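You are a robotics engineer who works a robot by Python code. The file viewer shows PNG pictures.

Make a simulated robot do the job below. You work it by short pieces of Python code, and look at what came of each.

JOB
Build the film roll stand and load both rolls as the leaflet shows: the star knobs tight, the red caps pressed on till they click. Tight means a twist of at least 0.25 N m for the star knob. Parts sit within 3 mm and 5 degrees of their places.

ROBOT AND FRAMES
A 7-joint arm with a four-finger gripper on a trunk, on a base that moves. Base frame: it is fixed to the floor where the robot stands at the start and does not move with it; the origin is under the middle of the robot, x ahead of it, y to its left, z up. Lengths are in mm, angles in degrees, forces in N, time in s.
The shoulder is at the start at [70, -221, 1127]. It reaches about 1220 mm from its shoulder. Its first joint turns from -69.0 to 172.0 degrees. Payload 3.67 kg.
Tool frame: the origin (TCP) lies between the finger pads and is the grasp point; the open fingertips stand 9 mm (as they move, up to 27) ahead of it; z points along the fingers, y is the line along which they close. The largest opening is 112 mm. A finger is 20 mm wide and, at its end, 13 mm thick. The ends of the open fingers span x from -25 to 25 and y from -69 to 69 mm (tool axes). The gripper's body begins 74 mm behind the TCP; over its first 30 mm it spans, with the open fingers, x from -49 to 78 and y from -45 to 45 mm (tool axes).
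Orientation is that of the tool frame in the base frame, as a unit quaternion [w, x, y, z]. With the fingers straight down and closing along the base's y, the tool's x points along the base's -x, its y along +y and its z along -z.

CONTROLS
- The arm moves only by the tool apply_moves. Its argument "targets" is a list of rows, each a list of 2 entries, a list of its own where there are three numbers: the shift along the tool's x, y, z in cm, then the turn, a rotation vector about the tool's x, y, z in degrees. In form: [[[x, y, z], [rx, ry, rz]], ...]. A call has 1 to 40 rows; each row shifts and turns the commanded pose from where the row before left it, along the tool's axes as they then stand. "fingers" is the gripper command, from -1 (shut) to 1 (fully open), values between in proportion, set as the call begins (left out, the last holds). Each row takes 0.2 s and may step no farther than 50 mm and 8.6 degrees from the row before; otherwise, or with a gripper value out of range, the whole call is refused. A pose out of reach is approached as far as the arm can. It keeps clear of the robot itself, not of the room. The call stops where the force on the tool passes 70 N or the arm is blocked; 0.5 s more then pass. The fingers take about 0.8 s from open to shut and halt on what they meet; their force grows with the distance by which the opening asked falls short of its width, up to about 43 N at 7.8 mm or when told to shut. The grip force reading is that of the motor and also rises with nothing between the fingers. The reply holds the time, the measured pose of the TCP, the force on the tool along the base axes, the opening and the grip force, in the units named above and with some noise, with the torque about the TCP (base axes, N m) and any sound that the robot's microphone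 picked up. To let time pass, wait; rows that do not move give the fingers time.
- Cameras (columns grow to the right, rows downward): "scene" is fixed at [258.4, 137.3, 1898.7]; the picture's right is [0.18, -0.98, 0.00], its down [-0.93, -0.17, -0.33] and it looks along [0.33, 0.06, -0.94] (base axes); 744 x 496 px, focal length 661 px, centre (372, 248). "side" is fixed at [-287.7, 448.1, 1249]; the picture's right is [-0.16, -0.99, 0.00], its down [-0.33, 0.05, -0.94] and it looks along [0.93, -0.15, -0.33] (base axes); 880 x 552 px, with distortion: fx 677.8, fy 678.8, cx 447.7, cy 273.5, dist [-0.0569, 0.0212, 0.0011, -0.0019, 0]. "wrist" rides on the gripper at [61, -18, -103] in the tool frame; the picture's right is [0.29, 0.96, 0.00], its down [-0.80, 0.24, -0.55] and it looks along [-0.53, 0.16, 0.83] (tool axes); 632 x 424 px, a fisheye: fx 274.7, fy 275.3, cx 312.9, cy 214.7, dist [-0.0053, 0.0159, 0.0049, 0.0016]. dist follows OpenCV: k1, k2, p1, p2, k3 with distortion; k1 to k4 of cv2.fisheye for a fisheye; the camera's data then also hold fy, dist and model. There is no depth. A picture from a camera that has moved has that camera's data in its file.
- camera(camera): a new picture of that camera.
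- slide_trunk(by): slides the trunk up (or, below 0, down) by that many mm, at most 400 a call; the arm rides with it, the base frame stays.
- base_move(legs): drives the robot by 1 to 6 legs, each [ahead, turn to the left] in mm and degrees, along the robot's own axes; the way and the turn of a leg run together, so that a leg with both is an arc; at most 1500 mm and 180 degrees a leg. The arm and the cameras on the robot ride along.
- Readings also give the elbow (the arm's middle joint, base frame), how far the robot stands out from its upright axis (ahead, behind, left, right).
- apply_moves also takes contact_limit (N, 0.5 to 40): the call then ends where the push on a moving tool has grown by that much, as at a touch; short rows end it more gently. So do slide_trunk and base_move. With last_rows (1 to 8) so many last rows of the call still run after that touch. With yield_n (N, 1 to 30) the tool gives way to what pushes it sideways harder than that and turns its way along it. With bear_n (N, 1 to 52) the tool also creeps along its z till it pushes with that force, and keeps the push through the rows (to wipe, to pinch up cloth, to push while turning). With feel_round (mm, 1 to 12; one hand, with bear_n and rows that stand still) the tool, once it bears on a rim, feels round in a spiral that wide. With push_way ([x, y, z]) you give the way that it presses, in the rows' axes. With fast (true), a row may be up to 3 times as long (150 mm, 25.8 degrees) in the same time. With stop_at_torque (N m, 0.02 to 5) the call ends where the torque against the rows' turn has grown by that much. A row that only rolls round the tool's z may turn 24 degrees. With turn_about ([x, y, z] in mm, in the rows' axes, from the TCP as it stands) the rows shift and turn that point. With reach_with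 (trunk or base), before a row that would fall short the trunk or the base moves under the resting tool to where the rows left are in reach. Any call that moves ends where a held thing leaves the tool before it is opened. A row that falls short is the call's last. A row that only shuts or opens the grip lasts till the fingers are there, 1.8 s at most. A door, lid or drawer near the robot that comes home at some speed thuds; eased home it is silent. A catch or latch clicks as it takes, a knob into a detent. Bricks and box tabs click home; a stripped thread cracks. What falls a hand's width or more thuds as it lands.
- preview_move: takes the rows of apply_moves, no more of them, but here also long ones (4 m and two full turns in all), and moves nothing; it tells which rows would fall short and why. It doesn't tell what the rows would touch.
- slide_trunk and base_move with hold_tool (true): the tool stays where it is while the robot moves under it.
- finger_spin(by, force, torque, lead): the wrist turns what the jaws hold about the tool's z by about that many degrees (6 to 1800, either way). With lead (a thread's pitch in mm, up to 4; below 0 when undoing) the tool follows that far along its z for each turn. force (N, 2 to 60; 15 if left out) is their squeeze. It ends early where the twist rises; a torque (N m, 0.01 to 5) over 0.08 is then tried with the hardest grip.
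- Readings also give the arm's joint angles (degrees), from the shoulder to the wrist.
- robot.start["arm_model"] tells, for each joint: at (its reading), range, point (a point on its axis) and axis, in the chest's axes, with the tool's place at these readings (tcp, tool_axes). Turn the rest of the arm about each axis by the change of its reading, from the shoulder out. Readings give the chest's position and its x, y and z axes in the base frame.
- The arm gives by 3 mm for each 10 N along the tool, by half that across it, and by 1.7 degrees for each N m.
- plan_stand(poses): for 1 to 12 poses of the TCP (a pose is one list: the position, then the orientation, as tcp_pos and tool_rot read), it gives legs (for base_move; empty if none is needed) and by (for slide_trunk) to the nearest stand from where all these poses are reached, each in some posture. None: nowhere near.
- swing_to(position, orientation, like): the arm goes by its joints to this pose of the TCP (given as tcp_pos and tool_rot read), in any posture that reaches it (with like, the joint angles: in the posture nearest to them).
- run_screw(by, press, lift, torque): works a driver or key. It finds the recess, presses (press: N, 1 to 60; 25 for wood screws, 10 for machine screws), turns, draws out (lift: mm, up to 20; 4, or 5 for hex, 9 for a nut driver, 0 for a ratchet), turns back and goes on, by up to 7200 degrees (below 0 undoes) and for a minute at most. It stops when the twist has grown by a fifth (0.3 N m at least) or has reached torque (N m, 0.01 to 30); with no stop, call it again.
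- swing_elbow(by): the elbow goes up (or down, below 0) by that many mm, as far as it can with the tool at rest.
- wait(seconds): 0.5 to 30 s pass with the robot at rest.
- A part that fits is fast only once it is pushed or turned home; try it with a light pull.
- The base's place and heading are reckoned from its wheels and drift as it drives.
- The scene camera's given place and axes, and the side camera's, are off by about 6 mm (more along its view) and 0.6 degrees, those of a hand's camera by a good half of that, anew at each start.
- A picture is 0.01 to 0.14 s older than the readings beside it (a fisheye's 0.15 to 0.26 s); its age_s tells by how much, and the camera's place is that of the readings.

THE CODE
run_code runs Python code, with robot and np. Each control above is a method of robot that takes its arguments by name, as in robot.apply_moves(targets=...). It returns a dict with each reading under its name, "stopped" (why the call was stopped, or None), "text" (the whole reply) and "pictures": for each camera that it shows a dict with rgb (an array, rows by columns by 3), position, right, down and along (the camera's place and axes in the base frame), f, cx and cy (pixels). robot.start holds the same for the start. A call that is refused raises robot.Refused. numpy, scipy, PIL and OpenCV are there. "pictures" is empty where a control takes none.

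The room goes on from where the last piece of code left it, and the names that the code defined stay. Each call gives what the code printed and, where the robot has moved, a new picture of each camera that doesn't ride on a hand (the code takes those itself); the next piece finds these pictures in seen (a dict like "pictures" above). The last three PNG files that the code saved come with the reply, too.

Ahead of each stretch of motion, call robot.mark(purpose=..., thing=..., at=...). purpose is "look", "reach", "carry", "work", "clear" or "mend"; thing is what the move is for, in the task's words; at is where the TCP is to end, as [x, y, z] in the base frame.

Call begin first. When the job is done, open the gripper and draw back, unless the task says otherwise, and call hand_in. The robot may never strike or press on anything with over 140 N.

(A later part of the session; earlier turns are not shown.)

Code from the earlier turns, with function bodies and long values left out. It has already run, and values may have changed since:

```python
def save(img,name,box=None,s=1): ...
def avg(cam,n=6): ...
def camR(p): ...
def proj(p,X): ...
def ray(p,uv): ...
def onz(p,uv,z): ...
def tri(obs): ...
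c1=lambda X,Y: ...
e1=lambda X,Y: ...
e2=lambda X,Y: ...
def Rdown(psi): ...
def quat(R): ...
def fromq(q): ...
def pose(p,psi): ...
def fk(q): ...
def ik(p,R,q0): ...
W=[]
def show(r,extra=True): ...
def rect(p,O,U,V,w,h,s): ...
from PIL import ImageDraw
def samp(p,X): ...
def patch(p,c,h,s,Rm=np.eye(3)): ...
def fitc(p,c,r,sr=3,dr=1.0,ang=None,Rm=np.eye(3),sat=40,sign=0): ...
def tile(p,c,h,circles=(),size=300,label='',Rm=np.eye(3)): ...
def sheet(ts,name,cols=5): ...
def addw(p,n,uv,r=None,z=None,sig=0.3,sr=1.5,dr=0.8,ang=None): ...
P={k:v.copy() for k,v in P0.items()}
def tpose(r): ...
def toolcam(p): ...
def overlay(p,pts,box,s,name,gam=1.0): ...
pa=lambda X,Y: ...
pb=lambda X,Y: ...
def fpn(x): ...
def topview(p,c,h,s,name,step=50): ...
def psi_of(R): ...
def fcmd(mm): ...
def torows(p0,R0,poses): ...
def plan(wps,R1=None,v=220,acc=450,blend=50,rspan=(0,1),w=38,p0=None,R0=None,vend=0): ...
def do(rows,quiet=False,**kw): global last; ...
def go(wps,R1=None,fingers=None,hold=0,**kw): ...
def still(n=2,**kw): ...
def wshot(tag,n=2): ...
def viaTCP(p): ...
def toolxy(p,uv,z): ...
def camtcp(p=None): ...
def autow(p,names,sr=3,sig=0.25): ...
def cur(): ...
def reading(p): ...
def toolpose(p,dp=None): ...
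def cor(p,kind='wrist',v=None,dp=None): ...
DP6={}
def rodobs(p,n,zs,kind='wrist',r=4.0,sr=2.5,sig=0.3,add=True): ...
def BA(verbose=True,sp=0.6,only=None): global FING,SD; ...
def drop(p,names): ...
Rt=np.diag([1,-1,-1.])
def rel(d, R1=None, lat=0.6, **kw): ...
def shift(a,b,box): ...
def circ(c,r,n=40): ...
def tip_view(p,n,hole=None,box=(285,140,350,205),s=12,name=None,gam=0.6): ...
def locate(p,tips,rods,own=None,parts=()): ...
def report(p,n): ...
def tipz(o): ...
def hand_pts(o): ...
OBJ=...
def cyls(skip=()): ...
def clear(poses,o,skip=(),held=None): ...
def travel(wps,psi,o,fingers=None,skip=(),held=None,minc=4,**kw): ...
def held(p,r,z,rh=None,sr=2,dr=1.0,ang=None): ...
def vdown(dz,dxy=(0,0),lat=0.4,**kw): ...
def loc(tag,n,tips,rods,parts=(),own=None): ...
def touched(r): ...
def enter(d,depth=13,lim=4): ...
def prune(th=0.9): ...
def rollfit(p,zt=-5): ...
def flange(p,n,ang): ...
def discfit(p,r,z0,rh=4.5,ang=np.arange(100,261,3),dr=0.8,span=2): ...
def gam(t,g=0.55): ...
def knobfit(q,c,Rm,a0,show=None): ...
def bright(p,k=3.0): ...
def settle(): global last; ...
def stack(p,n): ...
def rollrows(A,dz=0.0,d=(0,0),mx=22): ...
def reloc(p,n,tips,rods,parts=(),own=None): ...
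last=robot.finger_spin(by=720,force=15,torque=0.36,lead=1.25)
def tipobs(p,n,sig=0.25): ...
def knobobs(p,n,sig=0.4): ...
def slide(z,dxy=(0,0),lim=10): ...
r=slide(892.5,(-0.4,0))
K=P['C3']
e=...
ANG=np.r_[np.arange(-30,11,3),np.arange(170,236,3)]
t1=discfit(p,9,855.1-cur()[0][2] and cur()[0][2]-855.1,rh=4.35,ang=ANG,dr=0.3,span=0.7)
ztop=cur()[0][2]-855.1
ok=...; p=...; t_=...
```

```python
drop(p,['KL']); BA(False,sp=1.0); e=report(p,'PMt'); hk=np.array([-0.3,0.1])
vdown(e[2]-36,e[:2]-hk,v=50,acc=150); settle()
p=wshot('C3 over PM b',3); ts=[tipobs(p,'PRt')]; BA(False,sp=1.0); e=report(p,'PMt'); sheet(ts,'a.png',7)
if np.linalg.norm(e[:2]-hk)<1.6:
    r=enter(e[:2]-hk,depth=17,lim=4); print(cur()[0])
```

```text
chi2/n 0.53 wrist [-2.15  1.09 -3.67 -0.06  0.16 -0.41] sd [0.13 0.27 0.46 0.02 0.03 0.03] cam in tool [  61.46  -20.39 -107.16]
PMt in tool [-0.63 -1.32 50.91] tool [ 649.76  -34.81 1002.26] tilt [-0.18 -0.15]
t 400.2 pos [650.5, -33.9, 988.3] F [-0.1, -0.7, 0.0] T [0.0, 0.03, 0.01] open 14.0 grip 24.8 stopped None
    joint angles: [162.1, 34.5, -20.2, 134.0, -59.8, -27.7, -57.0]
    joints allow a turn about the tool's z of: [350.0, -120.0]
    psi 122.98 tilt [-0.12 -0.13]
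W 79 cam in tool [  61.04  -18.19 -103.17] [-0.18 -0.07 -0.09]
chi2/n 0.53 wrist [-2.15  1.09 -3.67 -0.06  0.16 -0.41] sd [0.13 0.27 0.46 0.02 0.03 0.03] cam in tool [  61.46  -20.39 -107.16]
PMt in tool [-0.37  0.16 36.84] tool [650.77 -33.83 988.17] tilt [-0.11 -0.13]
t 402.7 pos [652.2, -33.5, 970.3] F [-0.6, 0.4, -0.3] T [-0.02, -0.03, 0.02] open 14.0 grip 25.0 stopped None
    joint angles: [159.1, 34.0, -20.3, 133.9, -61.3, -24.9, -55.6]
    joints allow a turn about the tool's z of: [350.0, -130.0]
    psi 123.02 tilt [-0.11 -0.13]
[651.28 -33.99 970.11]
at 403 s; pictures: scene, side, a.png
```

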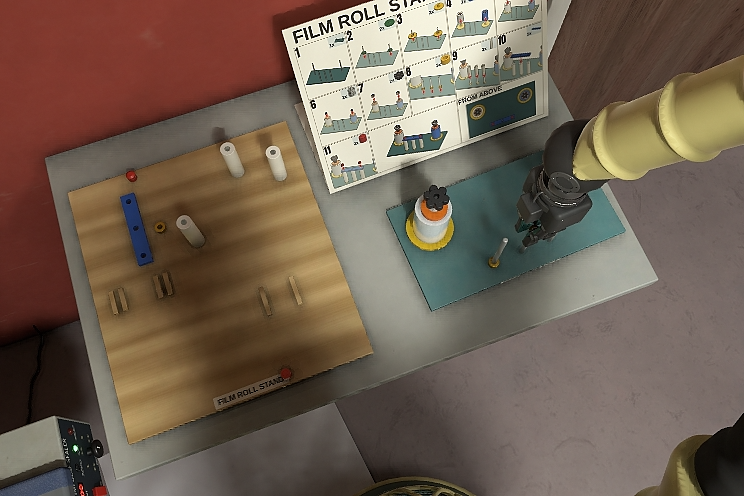

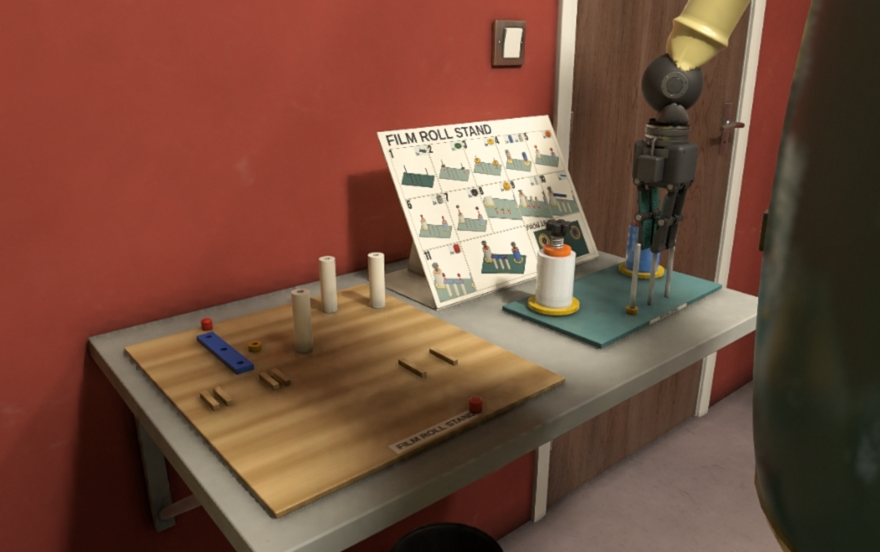

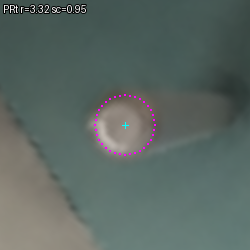

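```python
r=slide(892.5,(-0.2,0)); print(cur()[0])
if not r['stopped']:
    robot.mark(purpose='clear',thing='second yellow spacer',at=[650.,-34.,1010.])
    still(2,fingers=fcmd(28))
    ps=avg('side',4); save(ps['rgb'],'c.png',(600,240,700,330),6)
    t_,R_=cur(); K=P['C1']+Rdown(121).apply([1.5,0,0])
    robot.mark(purpose='reach',thing='third yellow spacer',at=[float(K[0]),float(K[1]),877.0])
    ok=travel([t_+[0,0,135],[585,130,1040],[K[0],K[1],1000],[K[0],K[1],K[2]+46]],121,28,skip=['C1'],blend=[45,80,50])
    if ok:
        settle(); p=wshot('C1 hover',4); save(p['rgb'],'b.png',None,2)
        ts=autow(p,['C1','B1','B2','B3','T1']); sheet(ts,'a.png',6)
```

```text
t 406.2 pos [650.9, -33.9, 892.6] F [-1.0, -2.8, -1.4] T [-0.09, 0.02, -0.02] open 14.0 grip 25.5 stopped None
    joint angles: [145.0, 29.9, -20.1, 131.9, -66.6, -11.6, -48.9]
    joints allow a turn about the tool's z of: [360.0, -130.0]
    psi 122.98 tilt [-0.37  0.04]
[651.57 -33.09 891.83]
t 406.9 pos [650.9, -33.0, 891.8] F [0.2, -0.3, 0.5] T [-0.03, 0.01, -0.01] open 28.1 grip 0.0 stopped None
    mean force: [-0.16, -0.71, -0.07]
    joint angles: [145.1, 30.0, -20.1, 132.0, -66.6, -11.8, -49.0]
    joints allow a turn about the tool's z of: [360.0, -130.0]
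    psi 122.99 tilt [-0.38  0.04]
clear [('PMt', 8.6), ('PRt', 9.4), ('PLt', 9.8), ('T1', 12.6), ('B2', 20.1)]
t 412.2 pos [582.9, 568.7, 901.6] F [0.0, -0.1, 0.3] T [0.03, -0.04, -0.01] open 28.1 grip 0.1 stopped None
    joint angles: [118.9, -2.9, 26.3, 83.7, -33.1, -42.3, -37.5]
    joints allow a turn about the tool's z of: [120.0, -150.0]
    psi 120.79 tilt [0.16 0.23]
W 80 cam in tool [  61.69  -19.79 -103.95] [-0.1  -0.   -0.07]
at 413 s; pictures: scene, side, c.png, b.png, a.png
```

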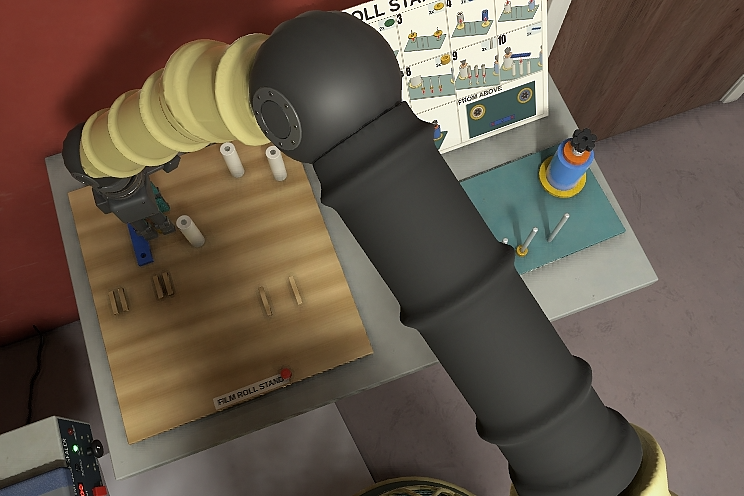

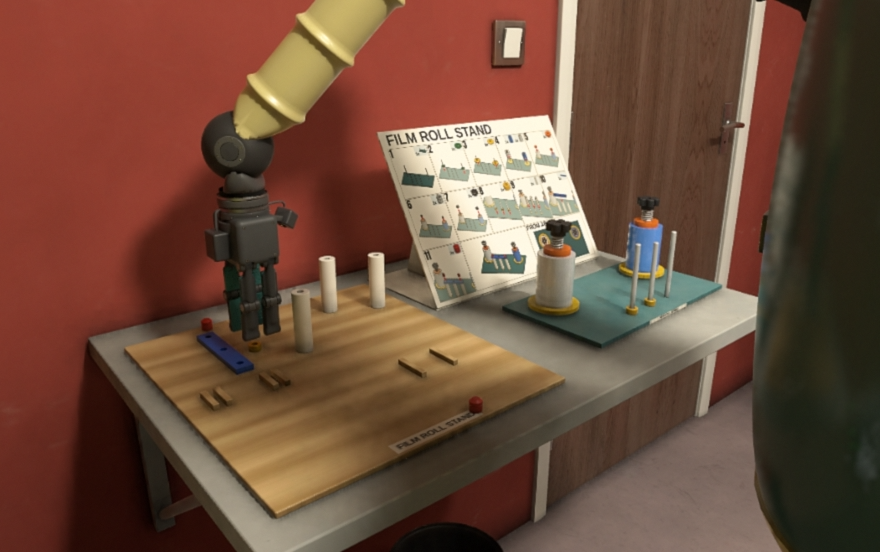

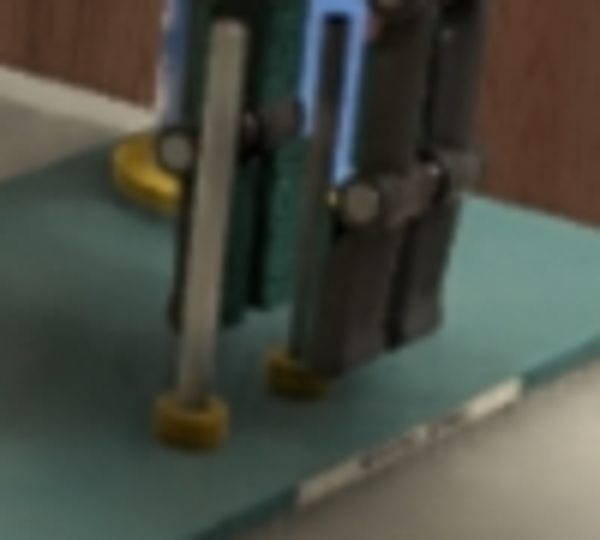

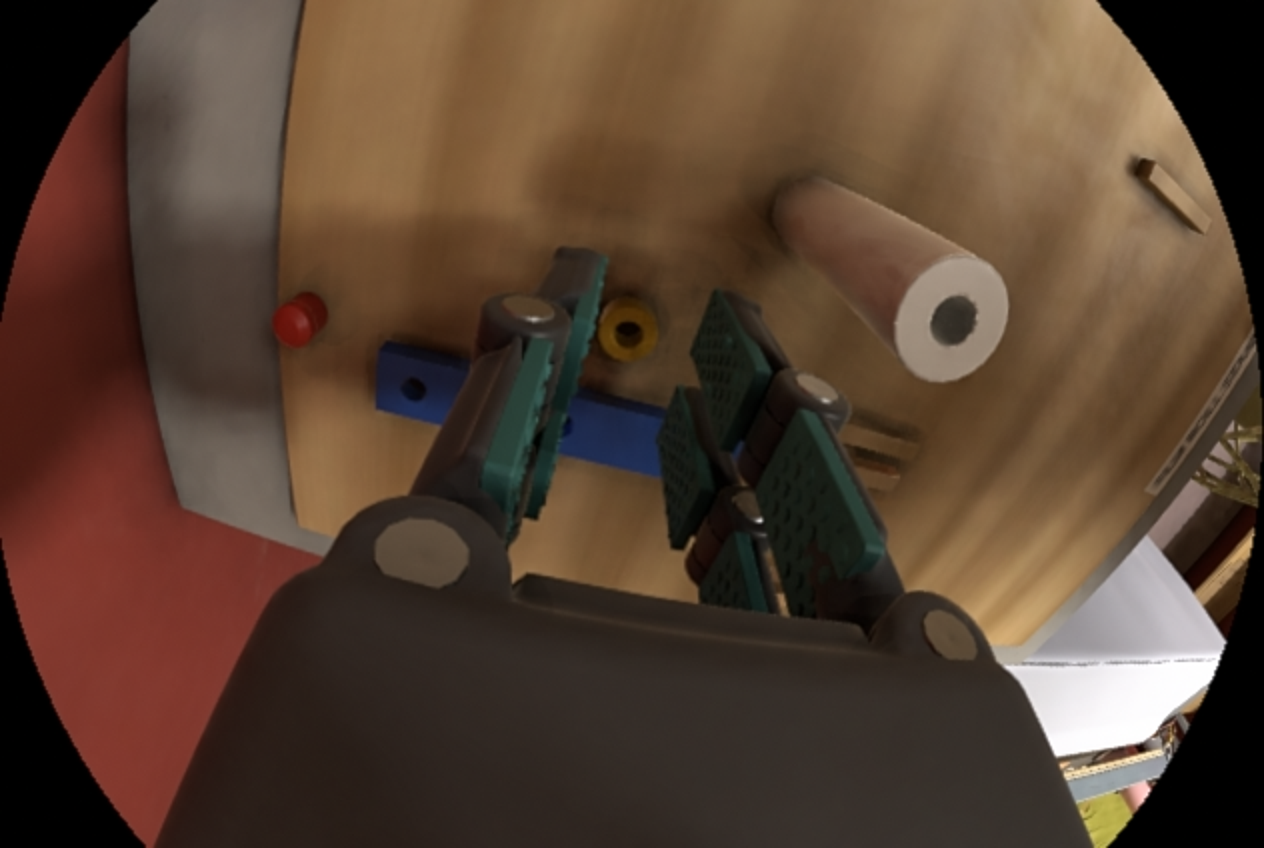

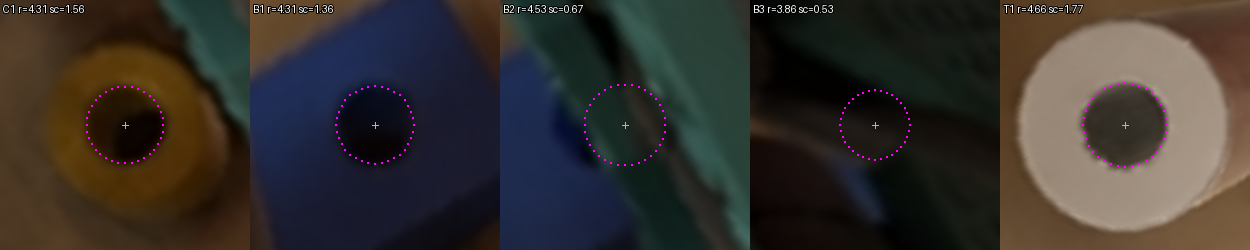

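```python
drop(p,['B2','B3']); BA(False,sp=1.0); e=report(p,'C1'); report(p,'B1'); report(p,'B2'); report(p,'T1')
q=cor(p,'tool'); zt=e[2]+0.9
im=gam(tile(q,np.array([-20.,-20,zt]),50,[(np.array([e[0],e[1],zt]),9)],1000,Rm=Rt),0.6); d=ImageDraw.Draw(im)
for x in (-25,-30,-50): X=(x+20+50)*10; d.line([X,0,X,1000],fill=(255,255,0))
im.save('a.png')
```

```text
chi2/n 0.53 wrist [-2.14  1.09 -3.7  -0.06  0.16 -0.41] sd [0.13 0.27 0.46 0.02 0.03 0.03] cam in tool [  61.48  -20.39 -107.18]
C1 in tool [-2.5  -0.57 45.96] tool [584.67 567.98 901.06] tilt [0.16 0.23]
B1 in tool [-41.2  -65.01  47.24] tool [584.67 567.98 901.06] tilt [0.16 0.23]
B2 in tool [-41.19 -13.29  47.05] tool [584.67 567.98 901.06] tilt [0.16 0.23]
T1 in tool [ 49.05  41.37 -29.74] tool [584.67 567.98 901.06] tilt [0.16 0.23]
at 413 s; pictures: a.png
```

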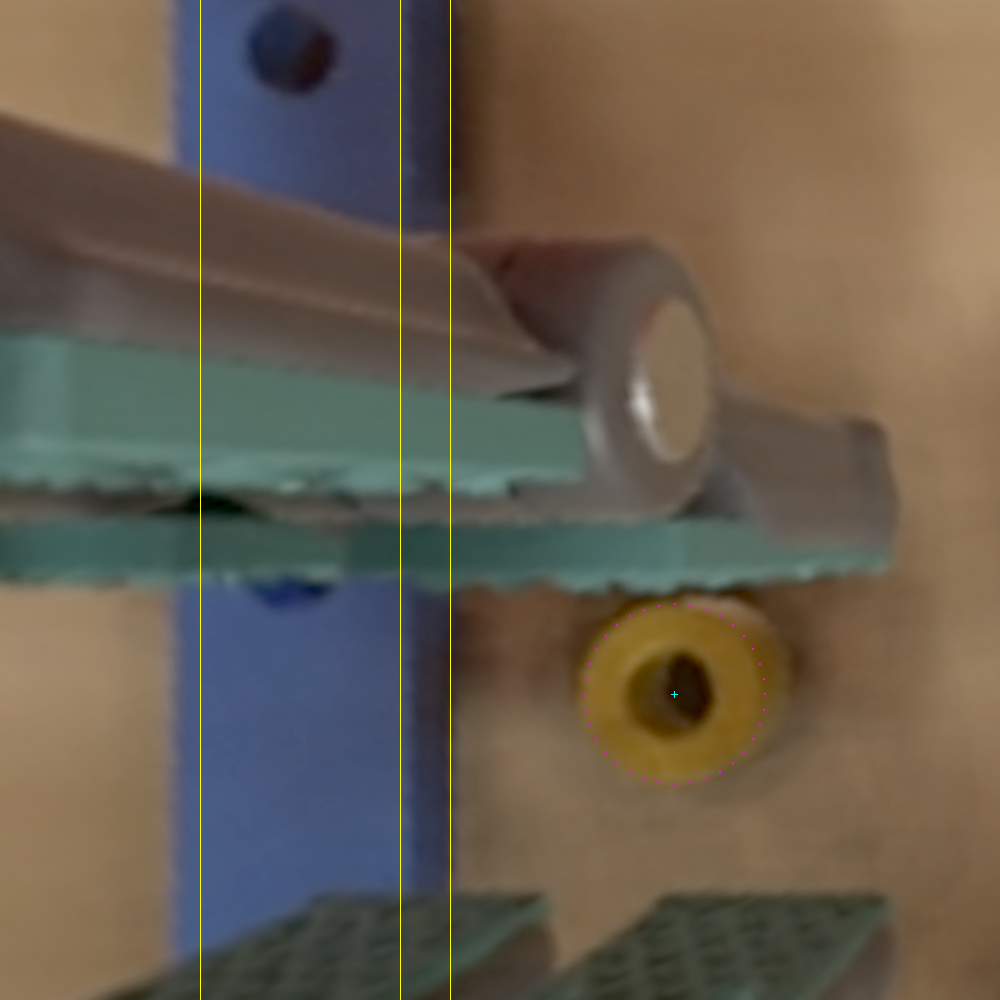

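```python
rel([e[0]+1.4,e[1],e[2]-22],None,v=60,acc=200,contact_limit=5); print(cur()[0])
if not last['stopped']:
    still(2,fingers=fcmd(8)); settle()
    p=wshot('C1 held',3); ztop=cur()[0][2]-855.1
    t1=discfit(p,9,22,rh=4.35,ang=ANG,dr=0.3,span=0.7); show(last); gam(t1,0.6).save('a.png'); save(p['rgb'],'b.png',None,2)
```

```text
t 414.2 pos [583.7, 569.7, 876.6] F [0.7, 1.6, 0.4] T [0.01, 0.02, -0.02] open 28.1 grip 0.1 stopped None
    joint angles: [116.8, -3.6, 25.6, 82.7, -33.3, -41.0, -37.4]
    joints allow a turn about the tool's z of: [130.0, -150.0]
    psi 120.77 tilt [0.09 0.11]
[583.89 570.23 876.6 ]
t 415.2 pos [584.4, 570.3, 877.2] F [-0.1, 0.2, 0.8] T [0.02, 0.05, 0.0] open 13.8 grip 27.1 stopped None
    mean force: [0.18, 0.1, 0.14]
    joint angles: [116.8, -3.5, 25.6, 82.6, -33.3, -41.1, -37.5]
    joints allow a turn about the tool's z of: [130.0, -150.0]
    psi 120.77 tilt [0.06 0.03]
W 81 cam in tool [  61.66  -17.82 -102.53] [ 0.08 -0.11 -0.1 ]
rim [-0.36 -0.41 21.3 ] 9.05 hole [-0.4   0.34 21.3 ] 4.28 0.73
rim [-0.7  -0.24 22.  ] 9.09 hole [-0.76  0.46 22.  ] 4.32 0.73
rim [-1.03 -0.19 22.7 ] 9.15 hole [-1.08  0.53 22.7 ] 4.31 0.73
t 415.7 pos [584.5, 570.3, 877.2] F [0.1, 0.2, 0.1] T [-0.01, 0.03, 0.01] open 13.8 grip 26.8 stopped None
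    mean force: [-0.44, -0.15, 0.25]
    joint angles: [116.8, -3.5, 25.6, 82.6, -33.3, -41.1, -37.5]
at 416 s; pictures: scene, side, a.png, b.png
```

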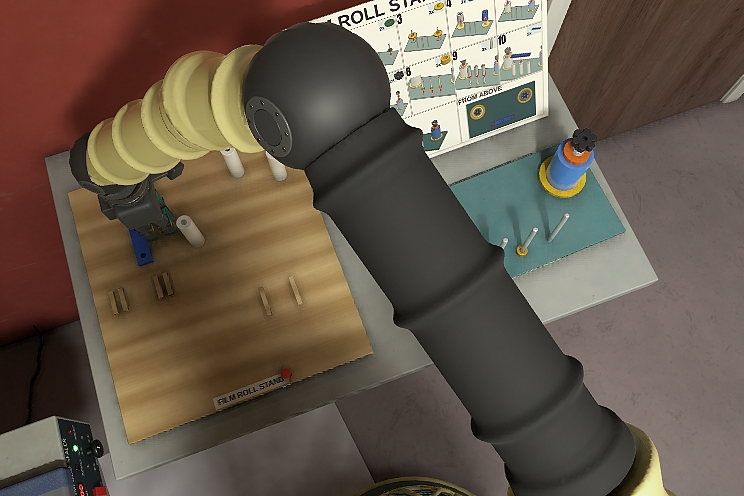

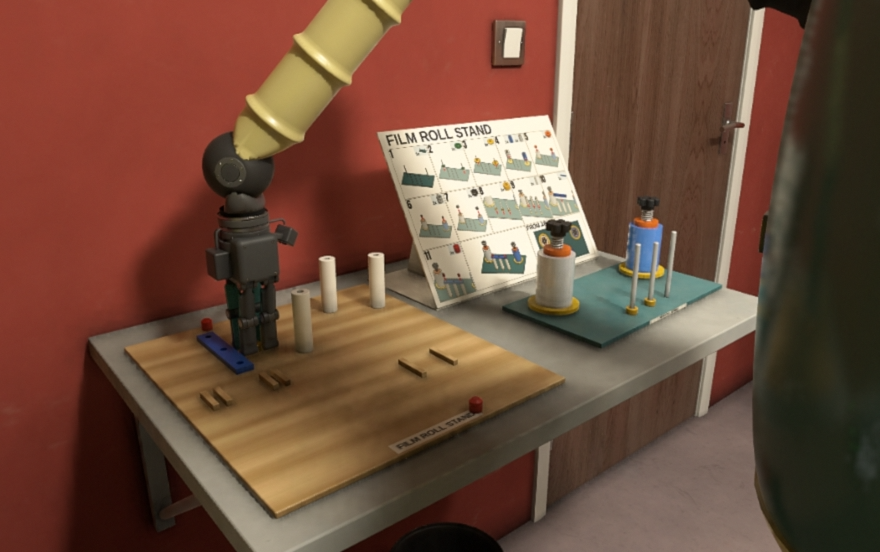

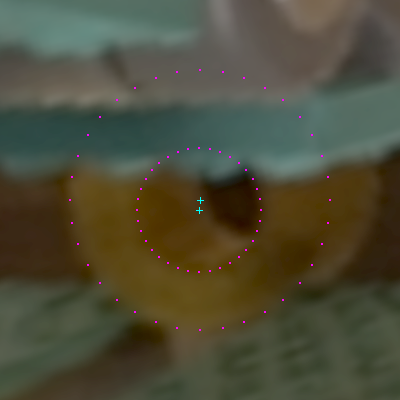

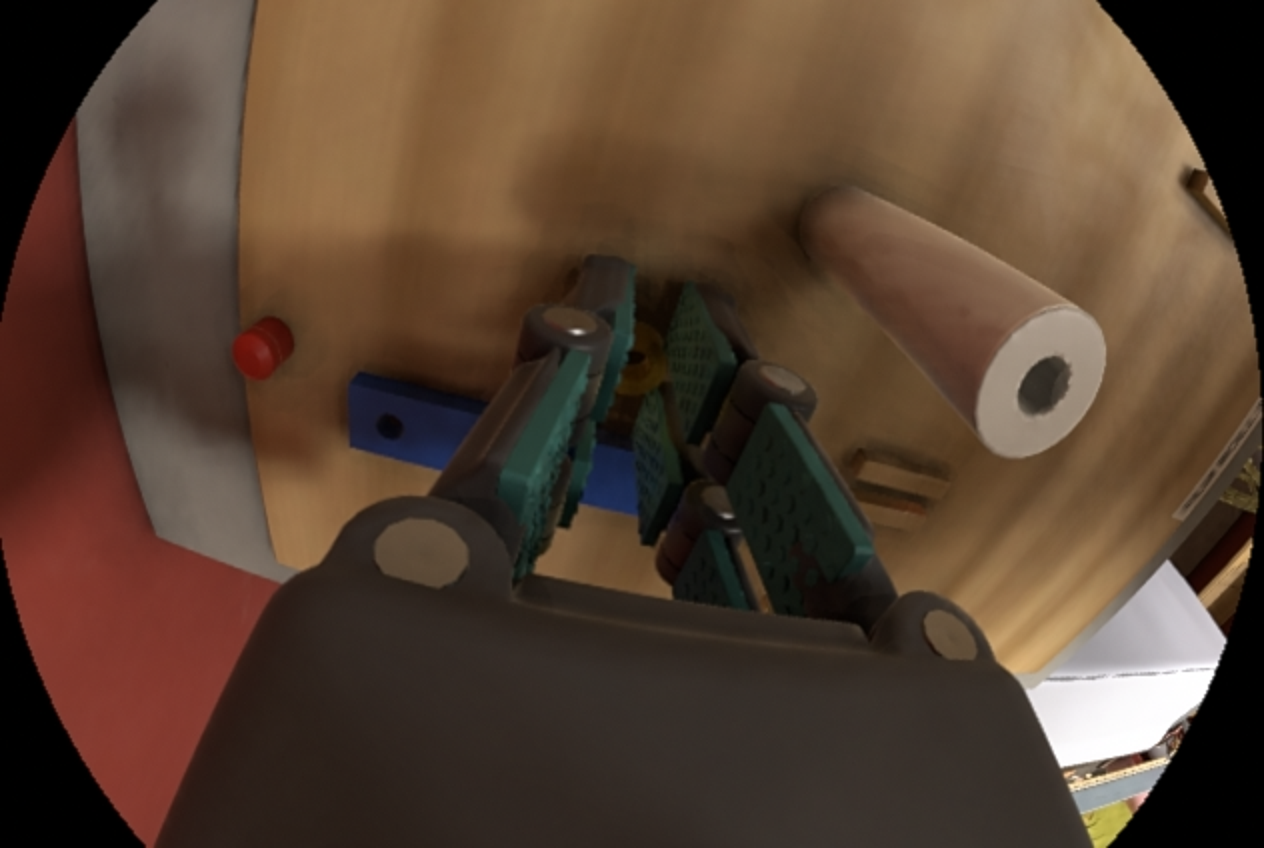

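```python
ts=autow(p,['T1','B1']); OBJ.pop('C1'); hk=np.array([-0.55,0.1]); t_,R_=cur(); S=P['PRt']
robot.mark(purpose='carry',thing='third yellow spacer',at=[float(S[0]),float(S[1]),892.0])
psi=104; tgt=np.array([S[0],S[1],1011.])-Rdown(psi).apply([hk[0],hk[1],0])
ok=travel([t_+[0,0,135],[610,130,1050],[tgt[0],tgt[1],1050],tgt],psi,14,held=(9,30),blend=[45,80,22],rspan=(0.15,0.85))
if ok:
    settle(); p=wshot('C1 over PR',3)
    overlay(cor(p),np.array([P[n] for n in ['KL','KR','PLt','PMt','PRt','PLb','PMb','PRb','bFL','bFR']]),(0,0,632,424),2,'b.png')
    ts+=[knobobs(p,'KR'),gam(discfit(p,9,22,rh=4.35,ang=ANG,dr=0.3,span=0.7),0.6).resize((250,250))]; sheet(ts,'a.png',6)
```

```text
clear [('B2', 1.7), ('B3', 10.6), ('T1', 13.3), ('PRt', 22.2), ('knobL', 32.3)]
NOT MOVED every row is in reach
at 416 s; pictures: scene, side
```

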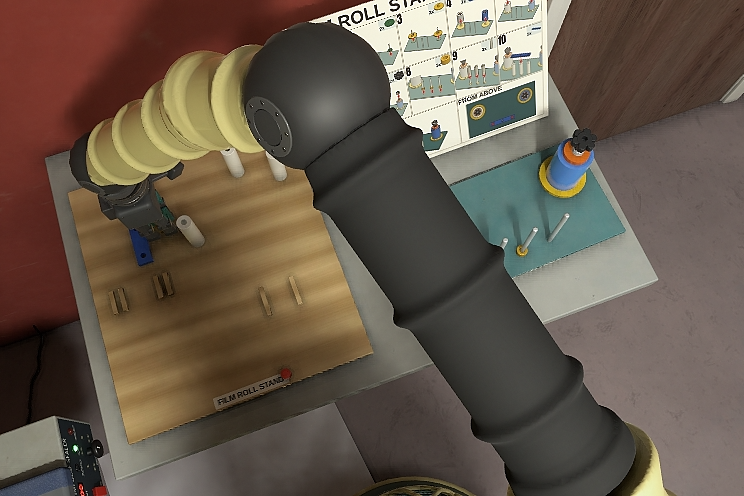

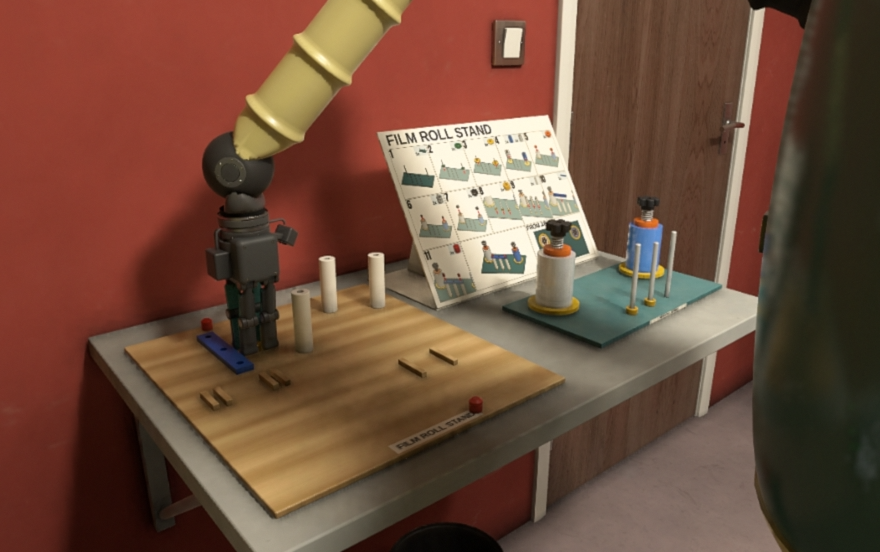

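```python
ok=travel([t_+[0.5,-1,135],[610,130,1050],[tgt[0],tgt[1],1050],tgt],psi,14,skip=['B2'],held=(9,30),blend=[45,80,22],rspan=(0.15,0.85))
if ok:
    settle(); p=wshot('C1 over PR',3)
    overlay(cor(p),np.array([P[n] for n in ['KL','KR','PLt','PMt','PRt','PLb','PMb','PRb','bFL','bFR']]),(0,0,632,424),2,'b.png')
    ts+=[knobobs(p,'KR'),gam(discfit(p,9,22,rh=4.35,ang=ANG,dr=0.3,span=0.7),0.6).resize((250,250))]; sheet(ts,'a.png',6)
```

```text
clear [('B3', 10.6), ('T1', 13.2), ('PRt', 22.2), ('knobL', 32.3), ('B1', 33.3)]
t 421.0 pos [680.5, -74.8, 1013.8] F [-0.3, 0.1, 0.1] T [-0.03, 0.0, 0.02] open 13.8 grip 27.2 stopped None
    joint angles: [165.4, 31.2, -27.6, 131.2, -45.6, -27.4, -56.9]
    joints allow a turn about the tool's z of: [340.0, -120.0]
    psi 104.23 tilt [0.01 0.02]
W 82 cam in tool [  61.69  -18.31 -103.3 ] [-0.04  0.07 -0.01]
rim [-0.36 -0.2  21.3 ] 8.72 hole [-0.07  0.29 21.3 ] 4.15 1.02
rim [-0.7  -0.05 22.  ] 8.75 hole [-0.39  0.41 22.  ] 4.17 1.02
rim [-1.04  0.05 22.7 ] 8.82 hole [-0.73  0.53 22.7 ] 4.2 1.02
at 422 s; pictures: scene, side, b.png, a.png
```

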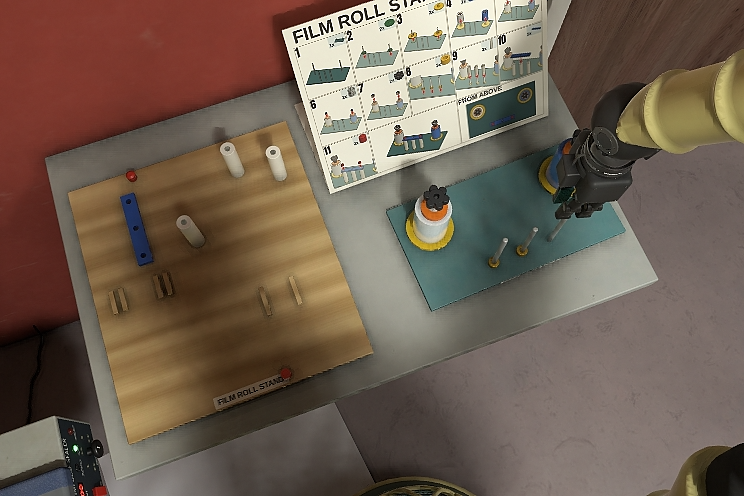

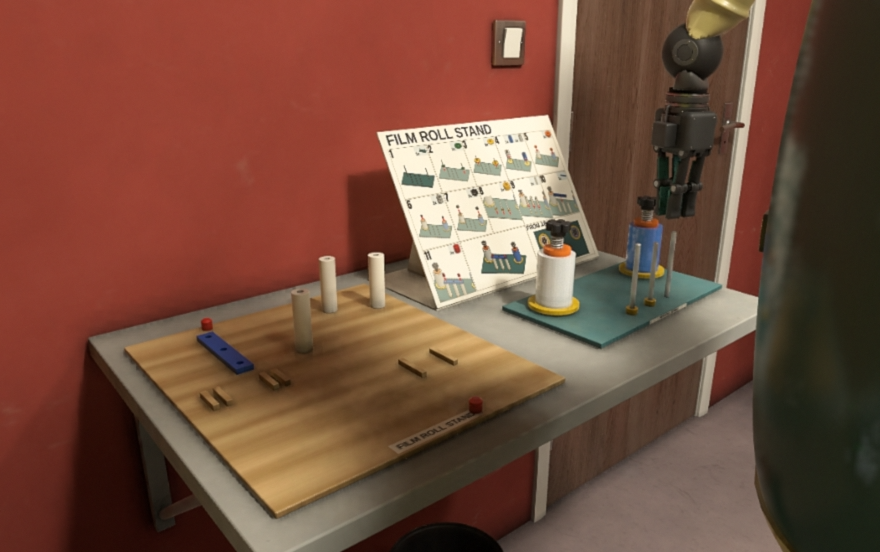

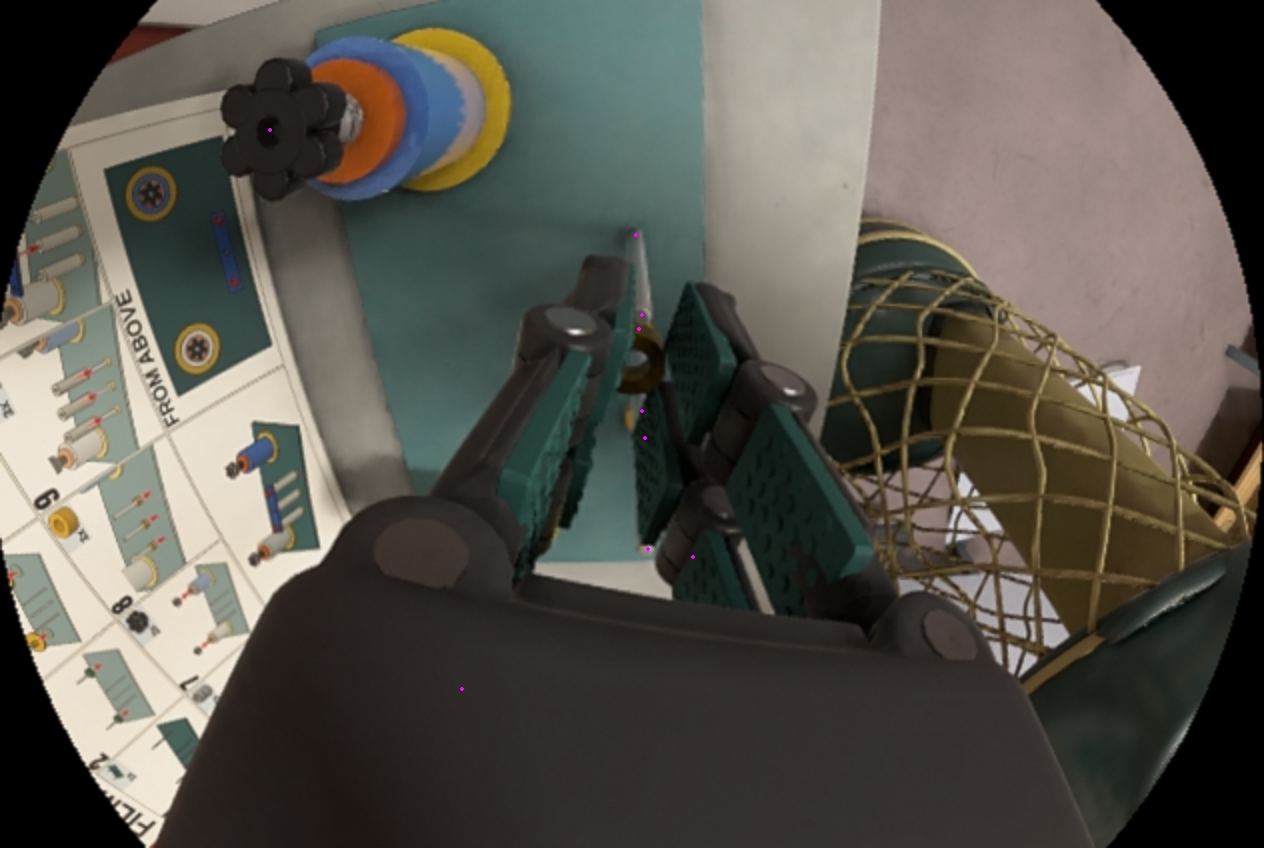

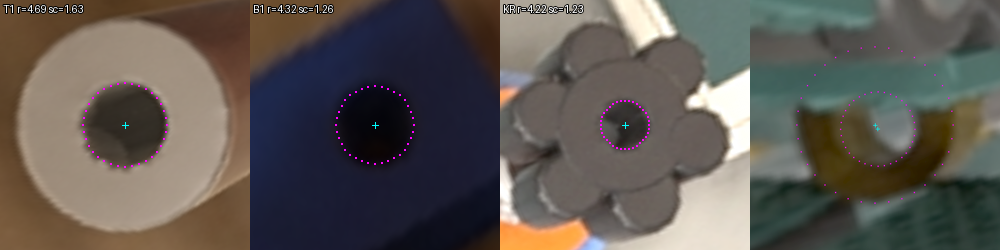

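```python
ts=[rodobs(p,'PRt',[858,870],sr=3.0)]; BA(False,sp=1.0); e=report(p,'PRt'); print(DP6[id(p)])
vdown(e[2]-36,e[:2]-hk,v=50,acc=150); settle()
p=wshot('C1 over PR b',3); ts+=[knobobs(p,'KR'),rodobs(p,'PRt',[858,866],sr=3.0)]; BA(False,sp=1.0); e=report(p,'PRt'); print(DP6[id(p)]); sheet(ts,'a.png',7)
overlay(cor(p),np.array([P['PRt']-[0,0,z] for z in (0,20,40,60,80,110)]),(280,100,360,220),8,'b.png',0.7);
```

```text
PRt [(858, np.float64(-1.06), 4.2), (870, np.float64(-0.56), 4.2)]
chi2/n 0.52 wrist [-2.13  1.08 -3.7  -0.06  0.16 -0.41] sd [0.12 0.26 0.45 0.02 0.03 0.03] cam in tool [  61.49  -20.37 -107.18]
PRt in tool [ 0.75  2.14 55.14] tool [ 680.43  -75.83 1014.  ] tilt [0.   0.03]
[-0.33 -0.71  0.17 -0.01  0.01 -0.  ]
t 422.6 pos [677.9, -78.1, 995.4] F [-0.8, -0.8, -0.3] T [0.02, 0.0, 0.04] open 13.8 grip 27.5 stopped None
    joint angles: [162.9, 31.4, -28.0, 131.3, -46.6, -24.6, -56.3]
    joints allow a turn about the tool's z of: [340.0, -130.0]
    psi 104.23 tilt [ 0.02 -0.03]
W 83 cam in tool [  61.69  -19.54 -102.8 ] [-0.03 -0.05 -0.  ]
PRt [(858, np.float64(0.2), 4.0), (866, np.float64(0.26), 3.9)]
chi2/n 0.52 wrist [-2.12  1.08 -3.72 -0.06  0.16 -0.41] sd [0.12 0.26 0.45 0.02 0.03 0.03] cam in tool [  61.5   -20.37 -107.19]
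PRt in tool [-1.63  0.04 36.29] tool [678.95 -78.62 995.17] tilt [ 0.02 -0.02]
[ 0.38 -0.24 -0.15  0.   -0.   -0.01]
at 423 s; pictures: scene, side, a.png, b.png
```

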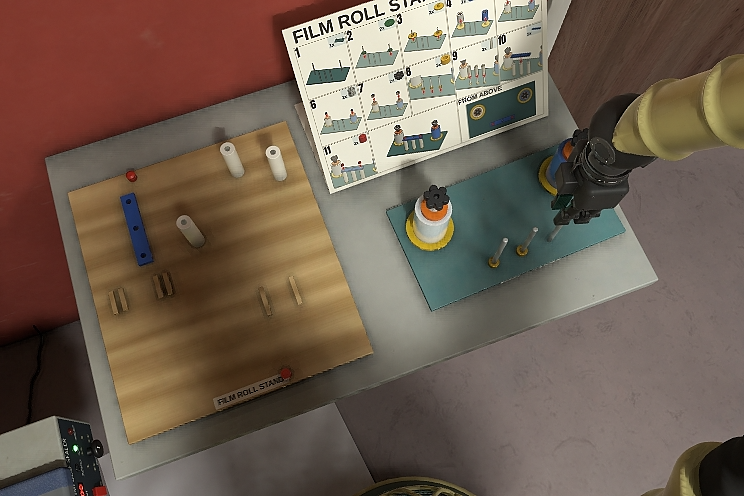

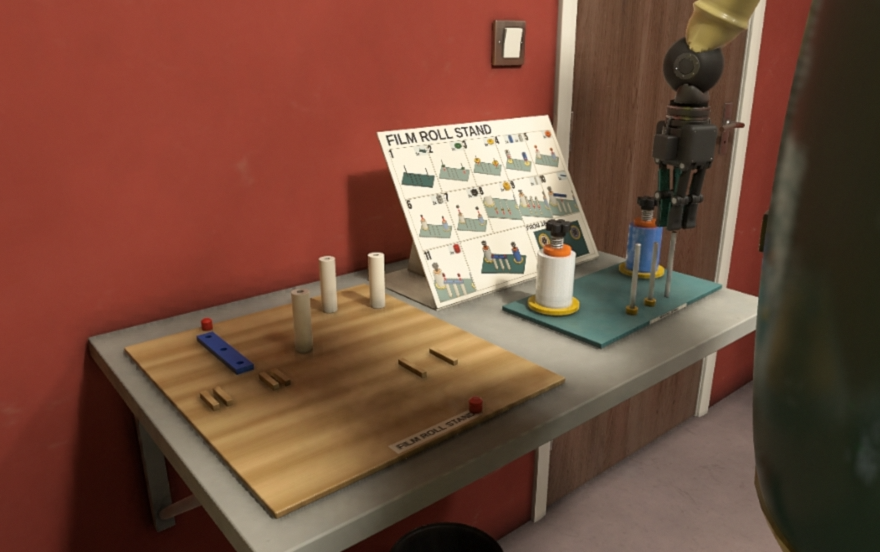

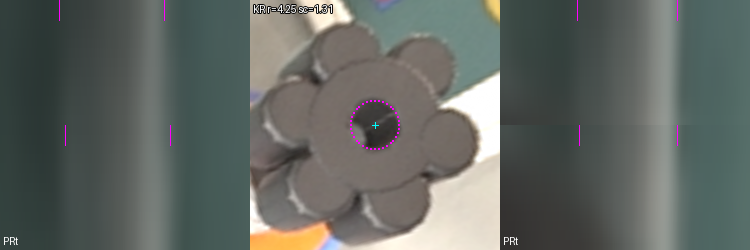

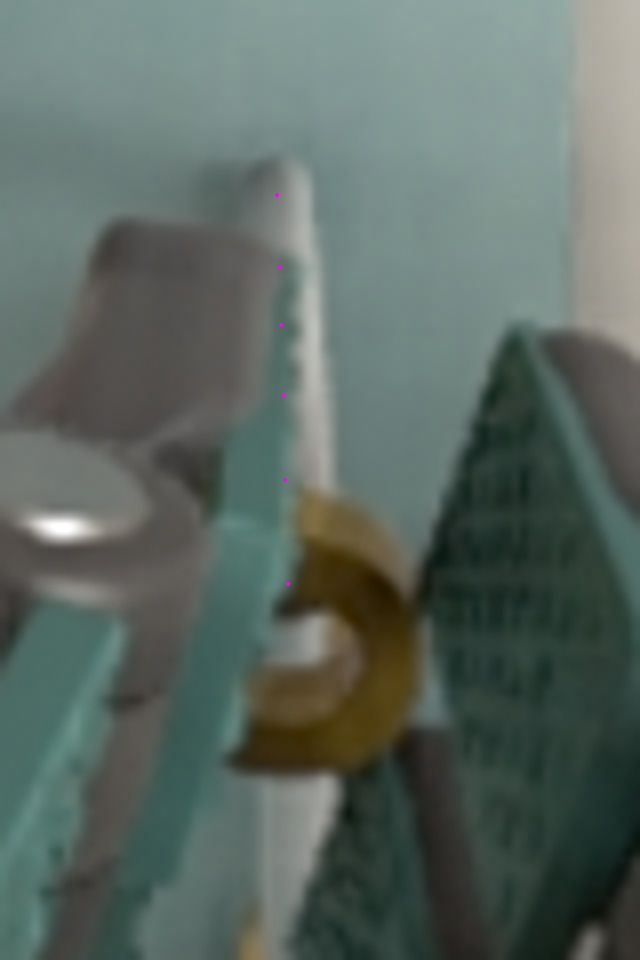

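```python
ts=[]
def foot(p,n):
    q=cor(p); t_,R_=toolpose(p); c=np.array([P[n][0],P[n][1],848.0]); v=q['position'][:2]-c[:2]; v/=np.linalg.norm(v); v3=np.r_[v,0]; n3=np.array([-v[1],v[0],0])
    ss=np.arange(-2,12,0.05); X=c+ss[None,:,None]*v3+np.linspace(-1.5,1.5,7)[:,None,None]*n3
    I=samp(q,X).mean(0); gr=I[:,0]/I[:,1]; a=gr[(ss>-1)&(ss<1)].mean(); b=gr[(ss>8)&(ss<10)].mean()
    k=np.where((gr<(a+b)/2)&(ss>1))[0][0]
    return ss[k],tile(q,c,14,[(c,4)],250,f'{n} {ss[k]:.2f}',Rm=R_@Rt)
for k,n in [(73,'PLt'),(74,'PLt'),(78,'PMt'),(79,'PMt'),(82,'PRt'),(83,'PRt')]:
    s,t=foot(W[k],n); print(k,n,round(s,2)); ts.append(gam(t,0.7))
sheet(ts,'a.png',6)
```

```text
73 PLt 3.1
74 PLt 3.1
78 PMt 3.4
79 PMt 3.1
82 PRt 3.45
83 PRt 3.65
at 423 s; pictures: a.png
```

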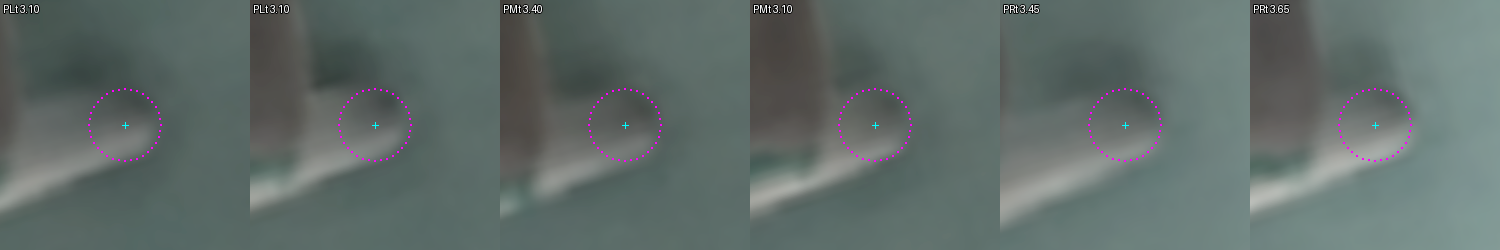

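```python
r=enter([-0.7,-0.05],depth=17,lim=4); print(cur()[0])
if not r['stopped']:
    t_,R_=cur(); rows,poses=plan([[t_[0],t_[1],892.5]],None,v=60,acc=200); c=clear(poses,28,skip=['PRt'])
    if c>5:
        r=slide(892.5,(0,0)); print(cur()[0])
```

```text
t 425.1 pos [678.9, -77.8, 976.2] F [0.3, 1.7, -0.4] T [0.05, 0.01, -0.01] open 13.8 grip 27.5 stopped None
    joint angles: [160.1, 31.5, -27.8, 131.2, -47.3, -22.0, -55.5]
    joints allow a turn about the tool's z of: [340.0, -130.0]
    psi 104.19 tilt [0.04 0.05]
[679.49 -77.73 976.23]
clear [('PMt', 15.1), ('rollR', 43.8), ('PLt', 46.5), ('knobR', 47.5), ('discR', 50.3)]
t 428.9 pos [679.5, -78.9, 892.9] F [-1.6, 1.2, -1.0] T [0.06, -0.01, 0.01] open 13.8 grip 26.6 stopped None
    joint angles: [146.4, 31.0, -26.3, 129.3, -49.7, -10.4, -52.3]
    joints allow a turn about the tool's z of: [340.0, -140.0]
    psi 104.22 tilt [-0.09  0.09]
[679.76 -78.55 892.92]
at 429 s; pictures: scene, side
```

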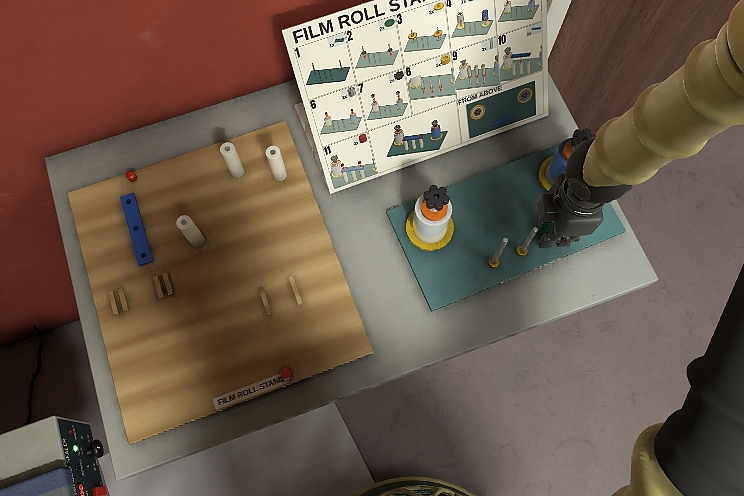

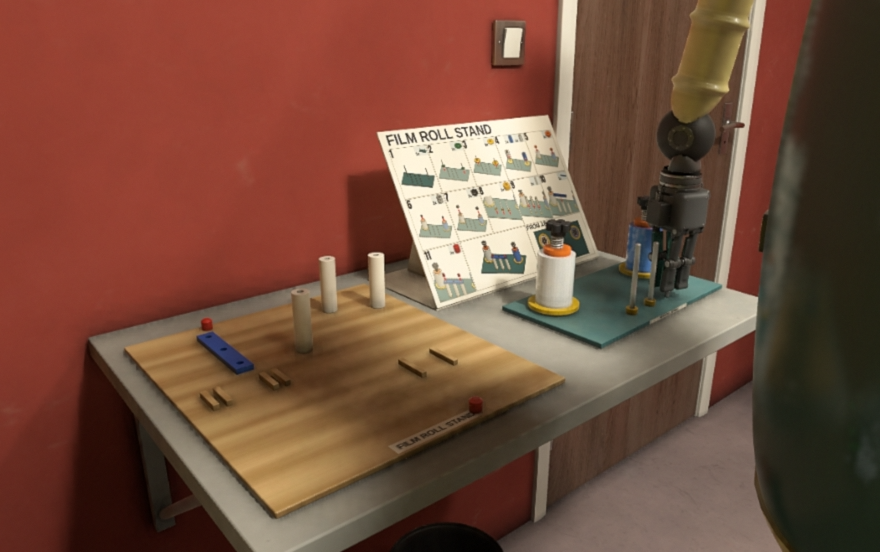

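```python
robot.mark(purpose='clear',thing='third yellow spacer',at=[679.,-77.,1020.])
still(2,fingers=fcmd(38))
ps=avg('side',4); save(ps['rgb'],'c.png',(600,240,700,330),6)
t_,R_=cur(); K=P['T3']
robot.mark(purpose='reach',thing='first white roller',at=[float(K[0]),float(K[1]),923.0])
ok=travel([t_+[0,0,150],[K[0]-4,K[1]-40,1045],[K[0],K[1],K[2]+48]],112,38,skip=['T3'],blend=[45,45],rspan=(0.15,0.85))
if ok:
    settle(); p=wshot('T3 hover',3); save(p['rgb'],'b.png',None,2)
    ts=autow(p,['T1','T2','T3']); sheet(ts,'a.png',6)
```

```text
t 429.9 pos [679.0, -78.5, 892.7] F [0.3, 0.8, -0.5] T [-0.01, 0.0, -0.01] open 38.1 grip 0.0 stopped None
    mean force: [-0.4, 0.21, 0.12]
    joint angles: [146.5, 31.2, -26.3, 129.2, -49.7, -10.7, -52.4]
    joints allow a turn about the tool's z of: [340.0, -140.0]
    psi 104.16 tilt [-0.12  0.13]
clear [('PRt', 10.2), ('PMt', 17.9), ('leaflet', 19.7), ('knobL', 29.3), ('SLt', 37.5)]
t 434.3 pos [715.8, 394.0, 979.0] F [0.4, -0.4, -0.8] T [0.02, -0.01, 0.01] open 38.1 grip 0.0 stopped None
    joint angles: [130.8, 9.7, 14.4, 95.4, -27.7, -40.5, -46.2]
    joints allow a turn about the tool's z of: [160.0, -150.0]
    psi 112.2 tilt [ 0.2  -0.36]
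W 84 cam in tool [  60.35  -18.38 -102.07] [-0.09 -0.   -0.15]
at 435 s; pictures: scene, side, c.png, b.png, a.png
```

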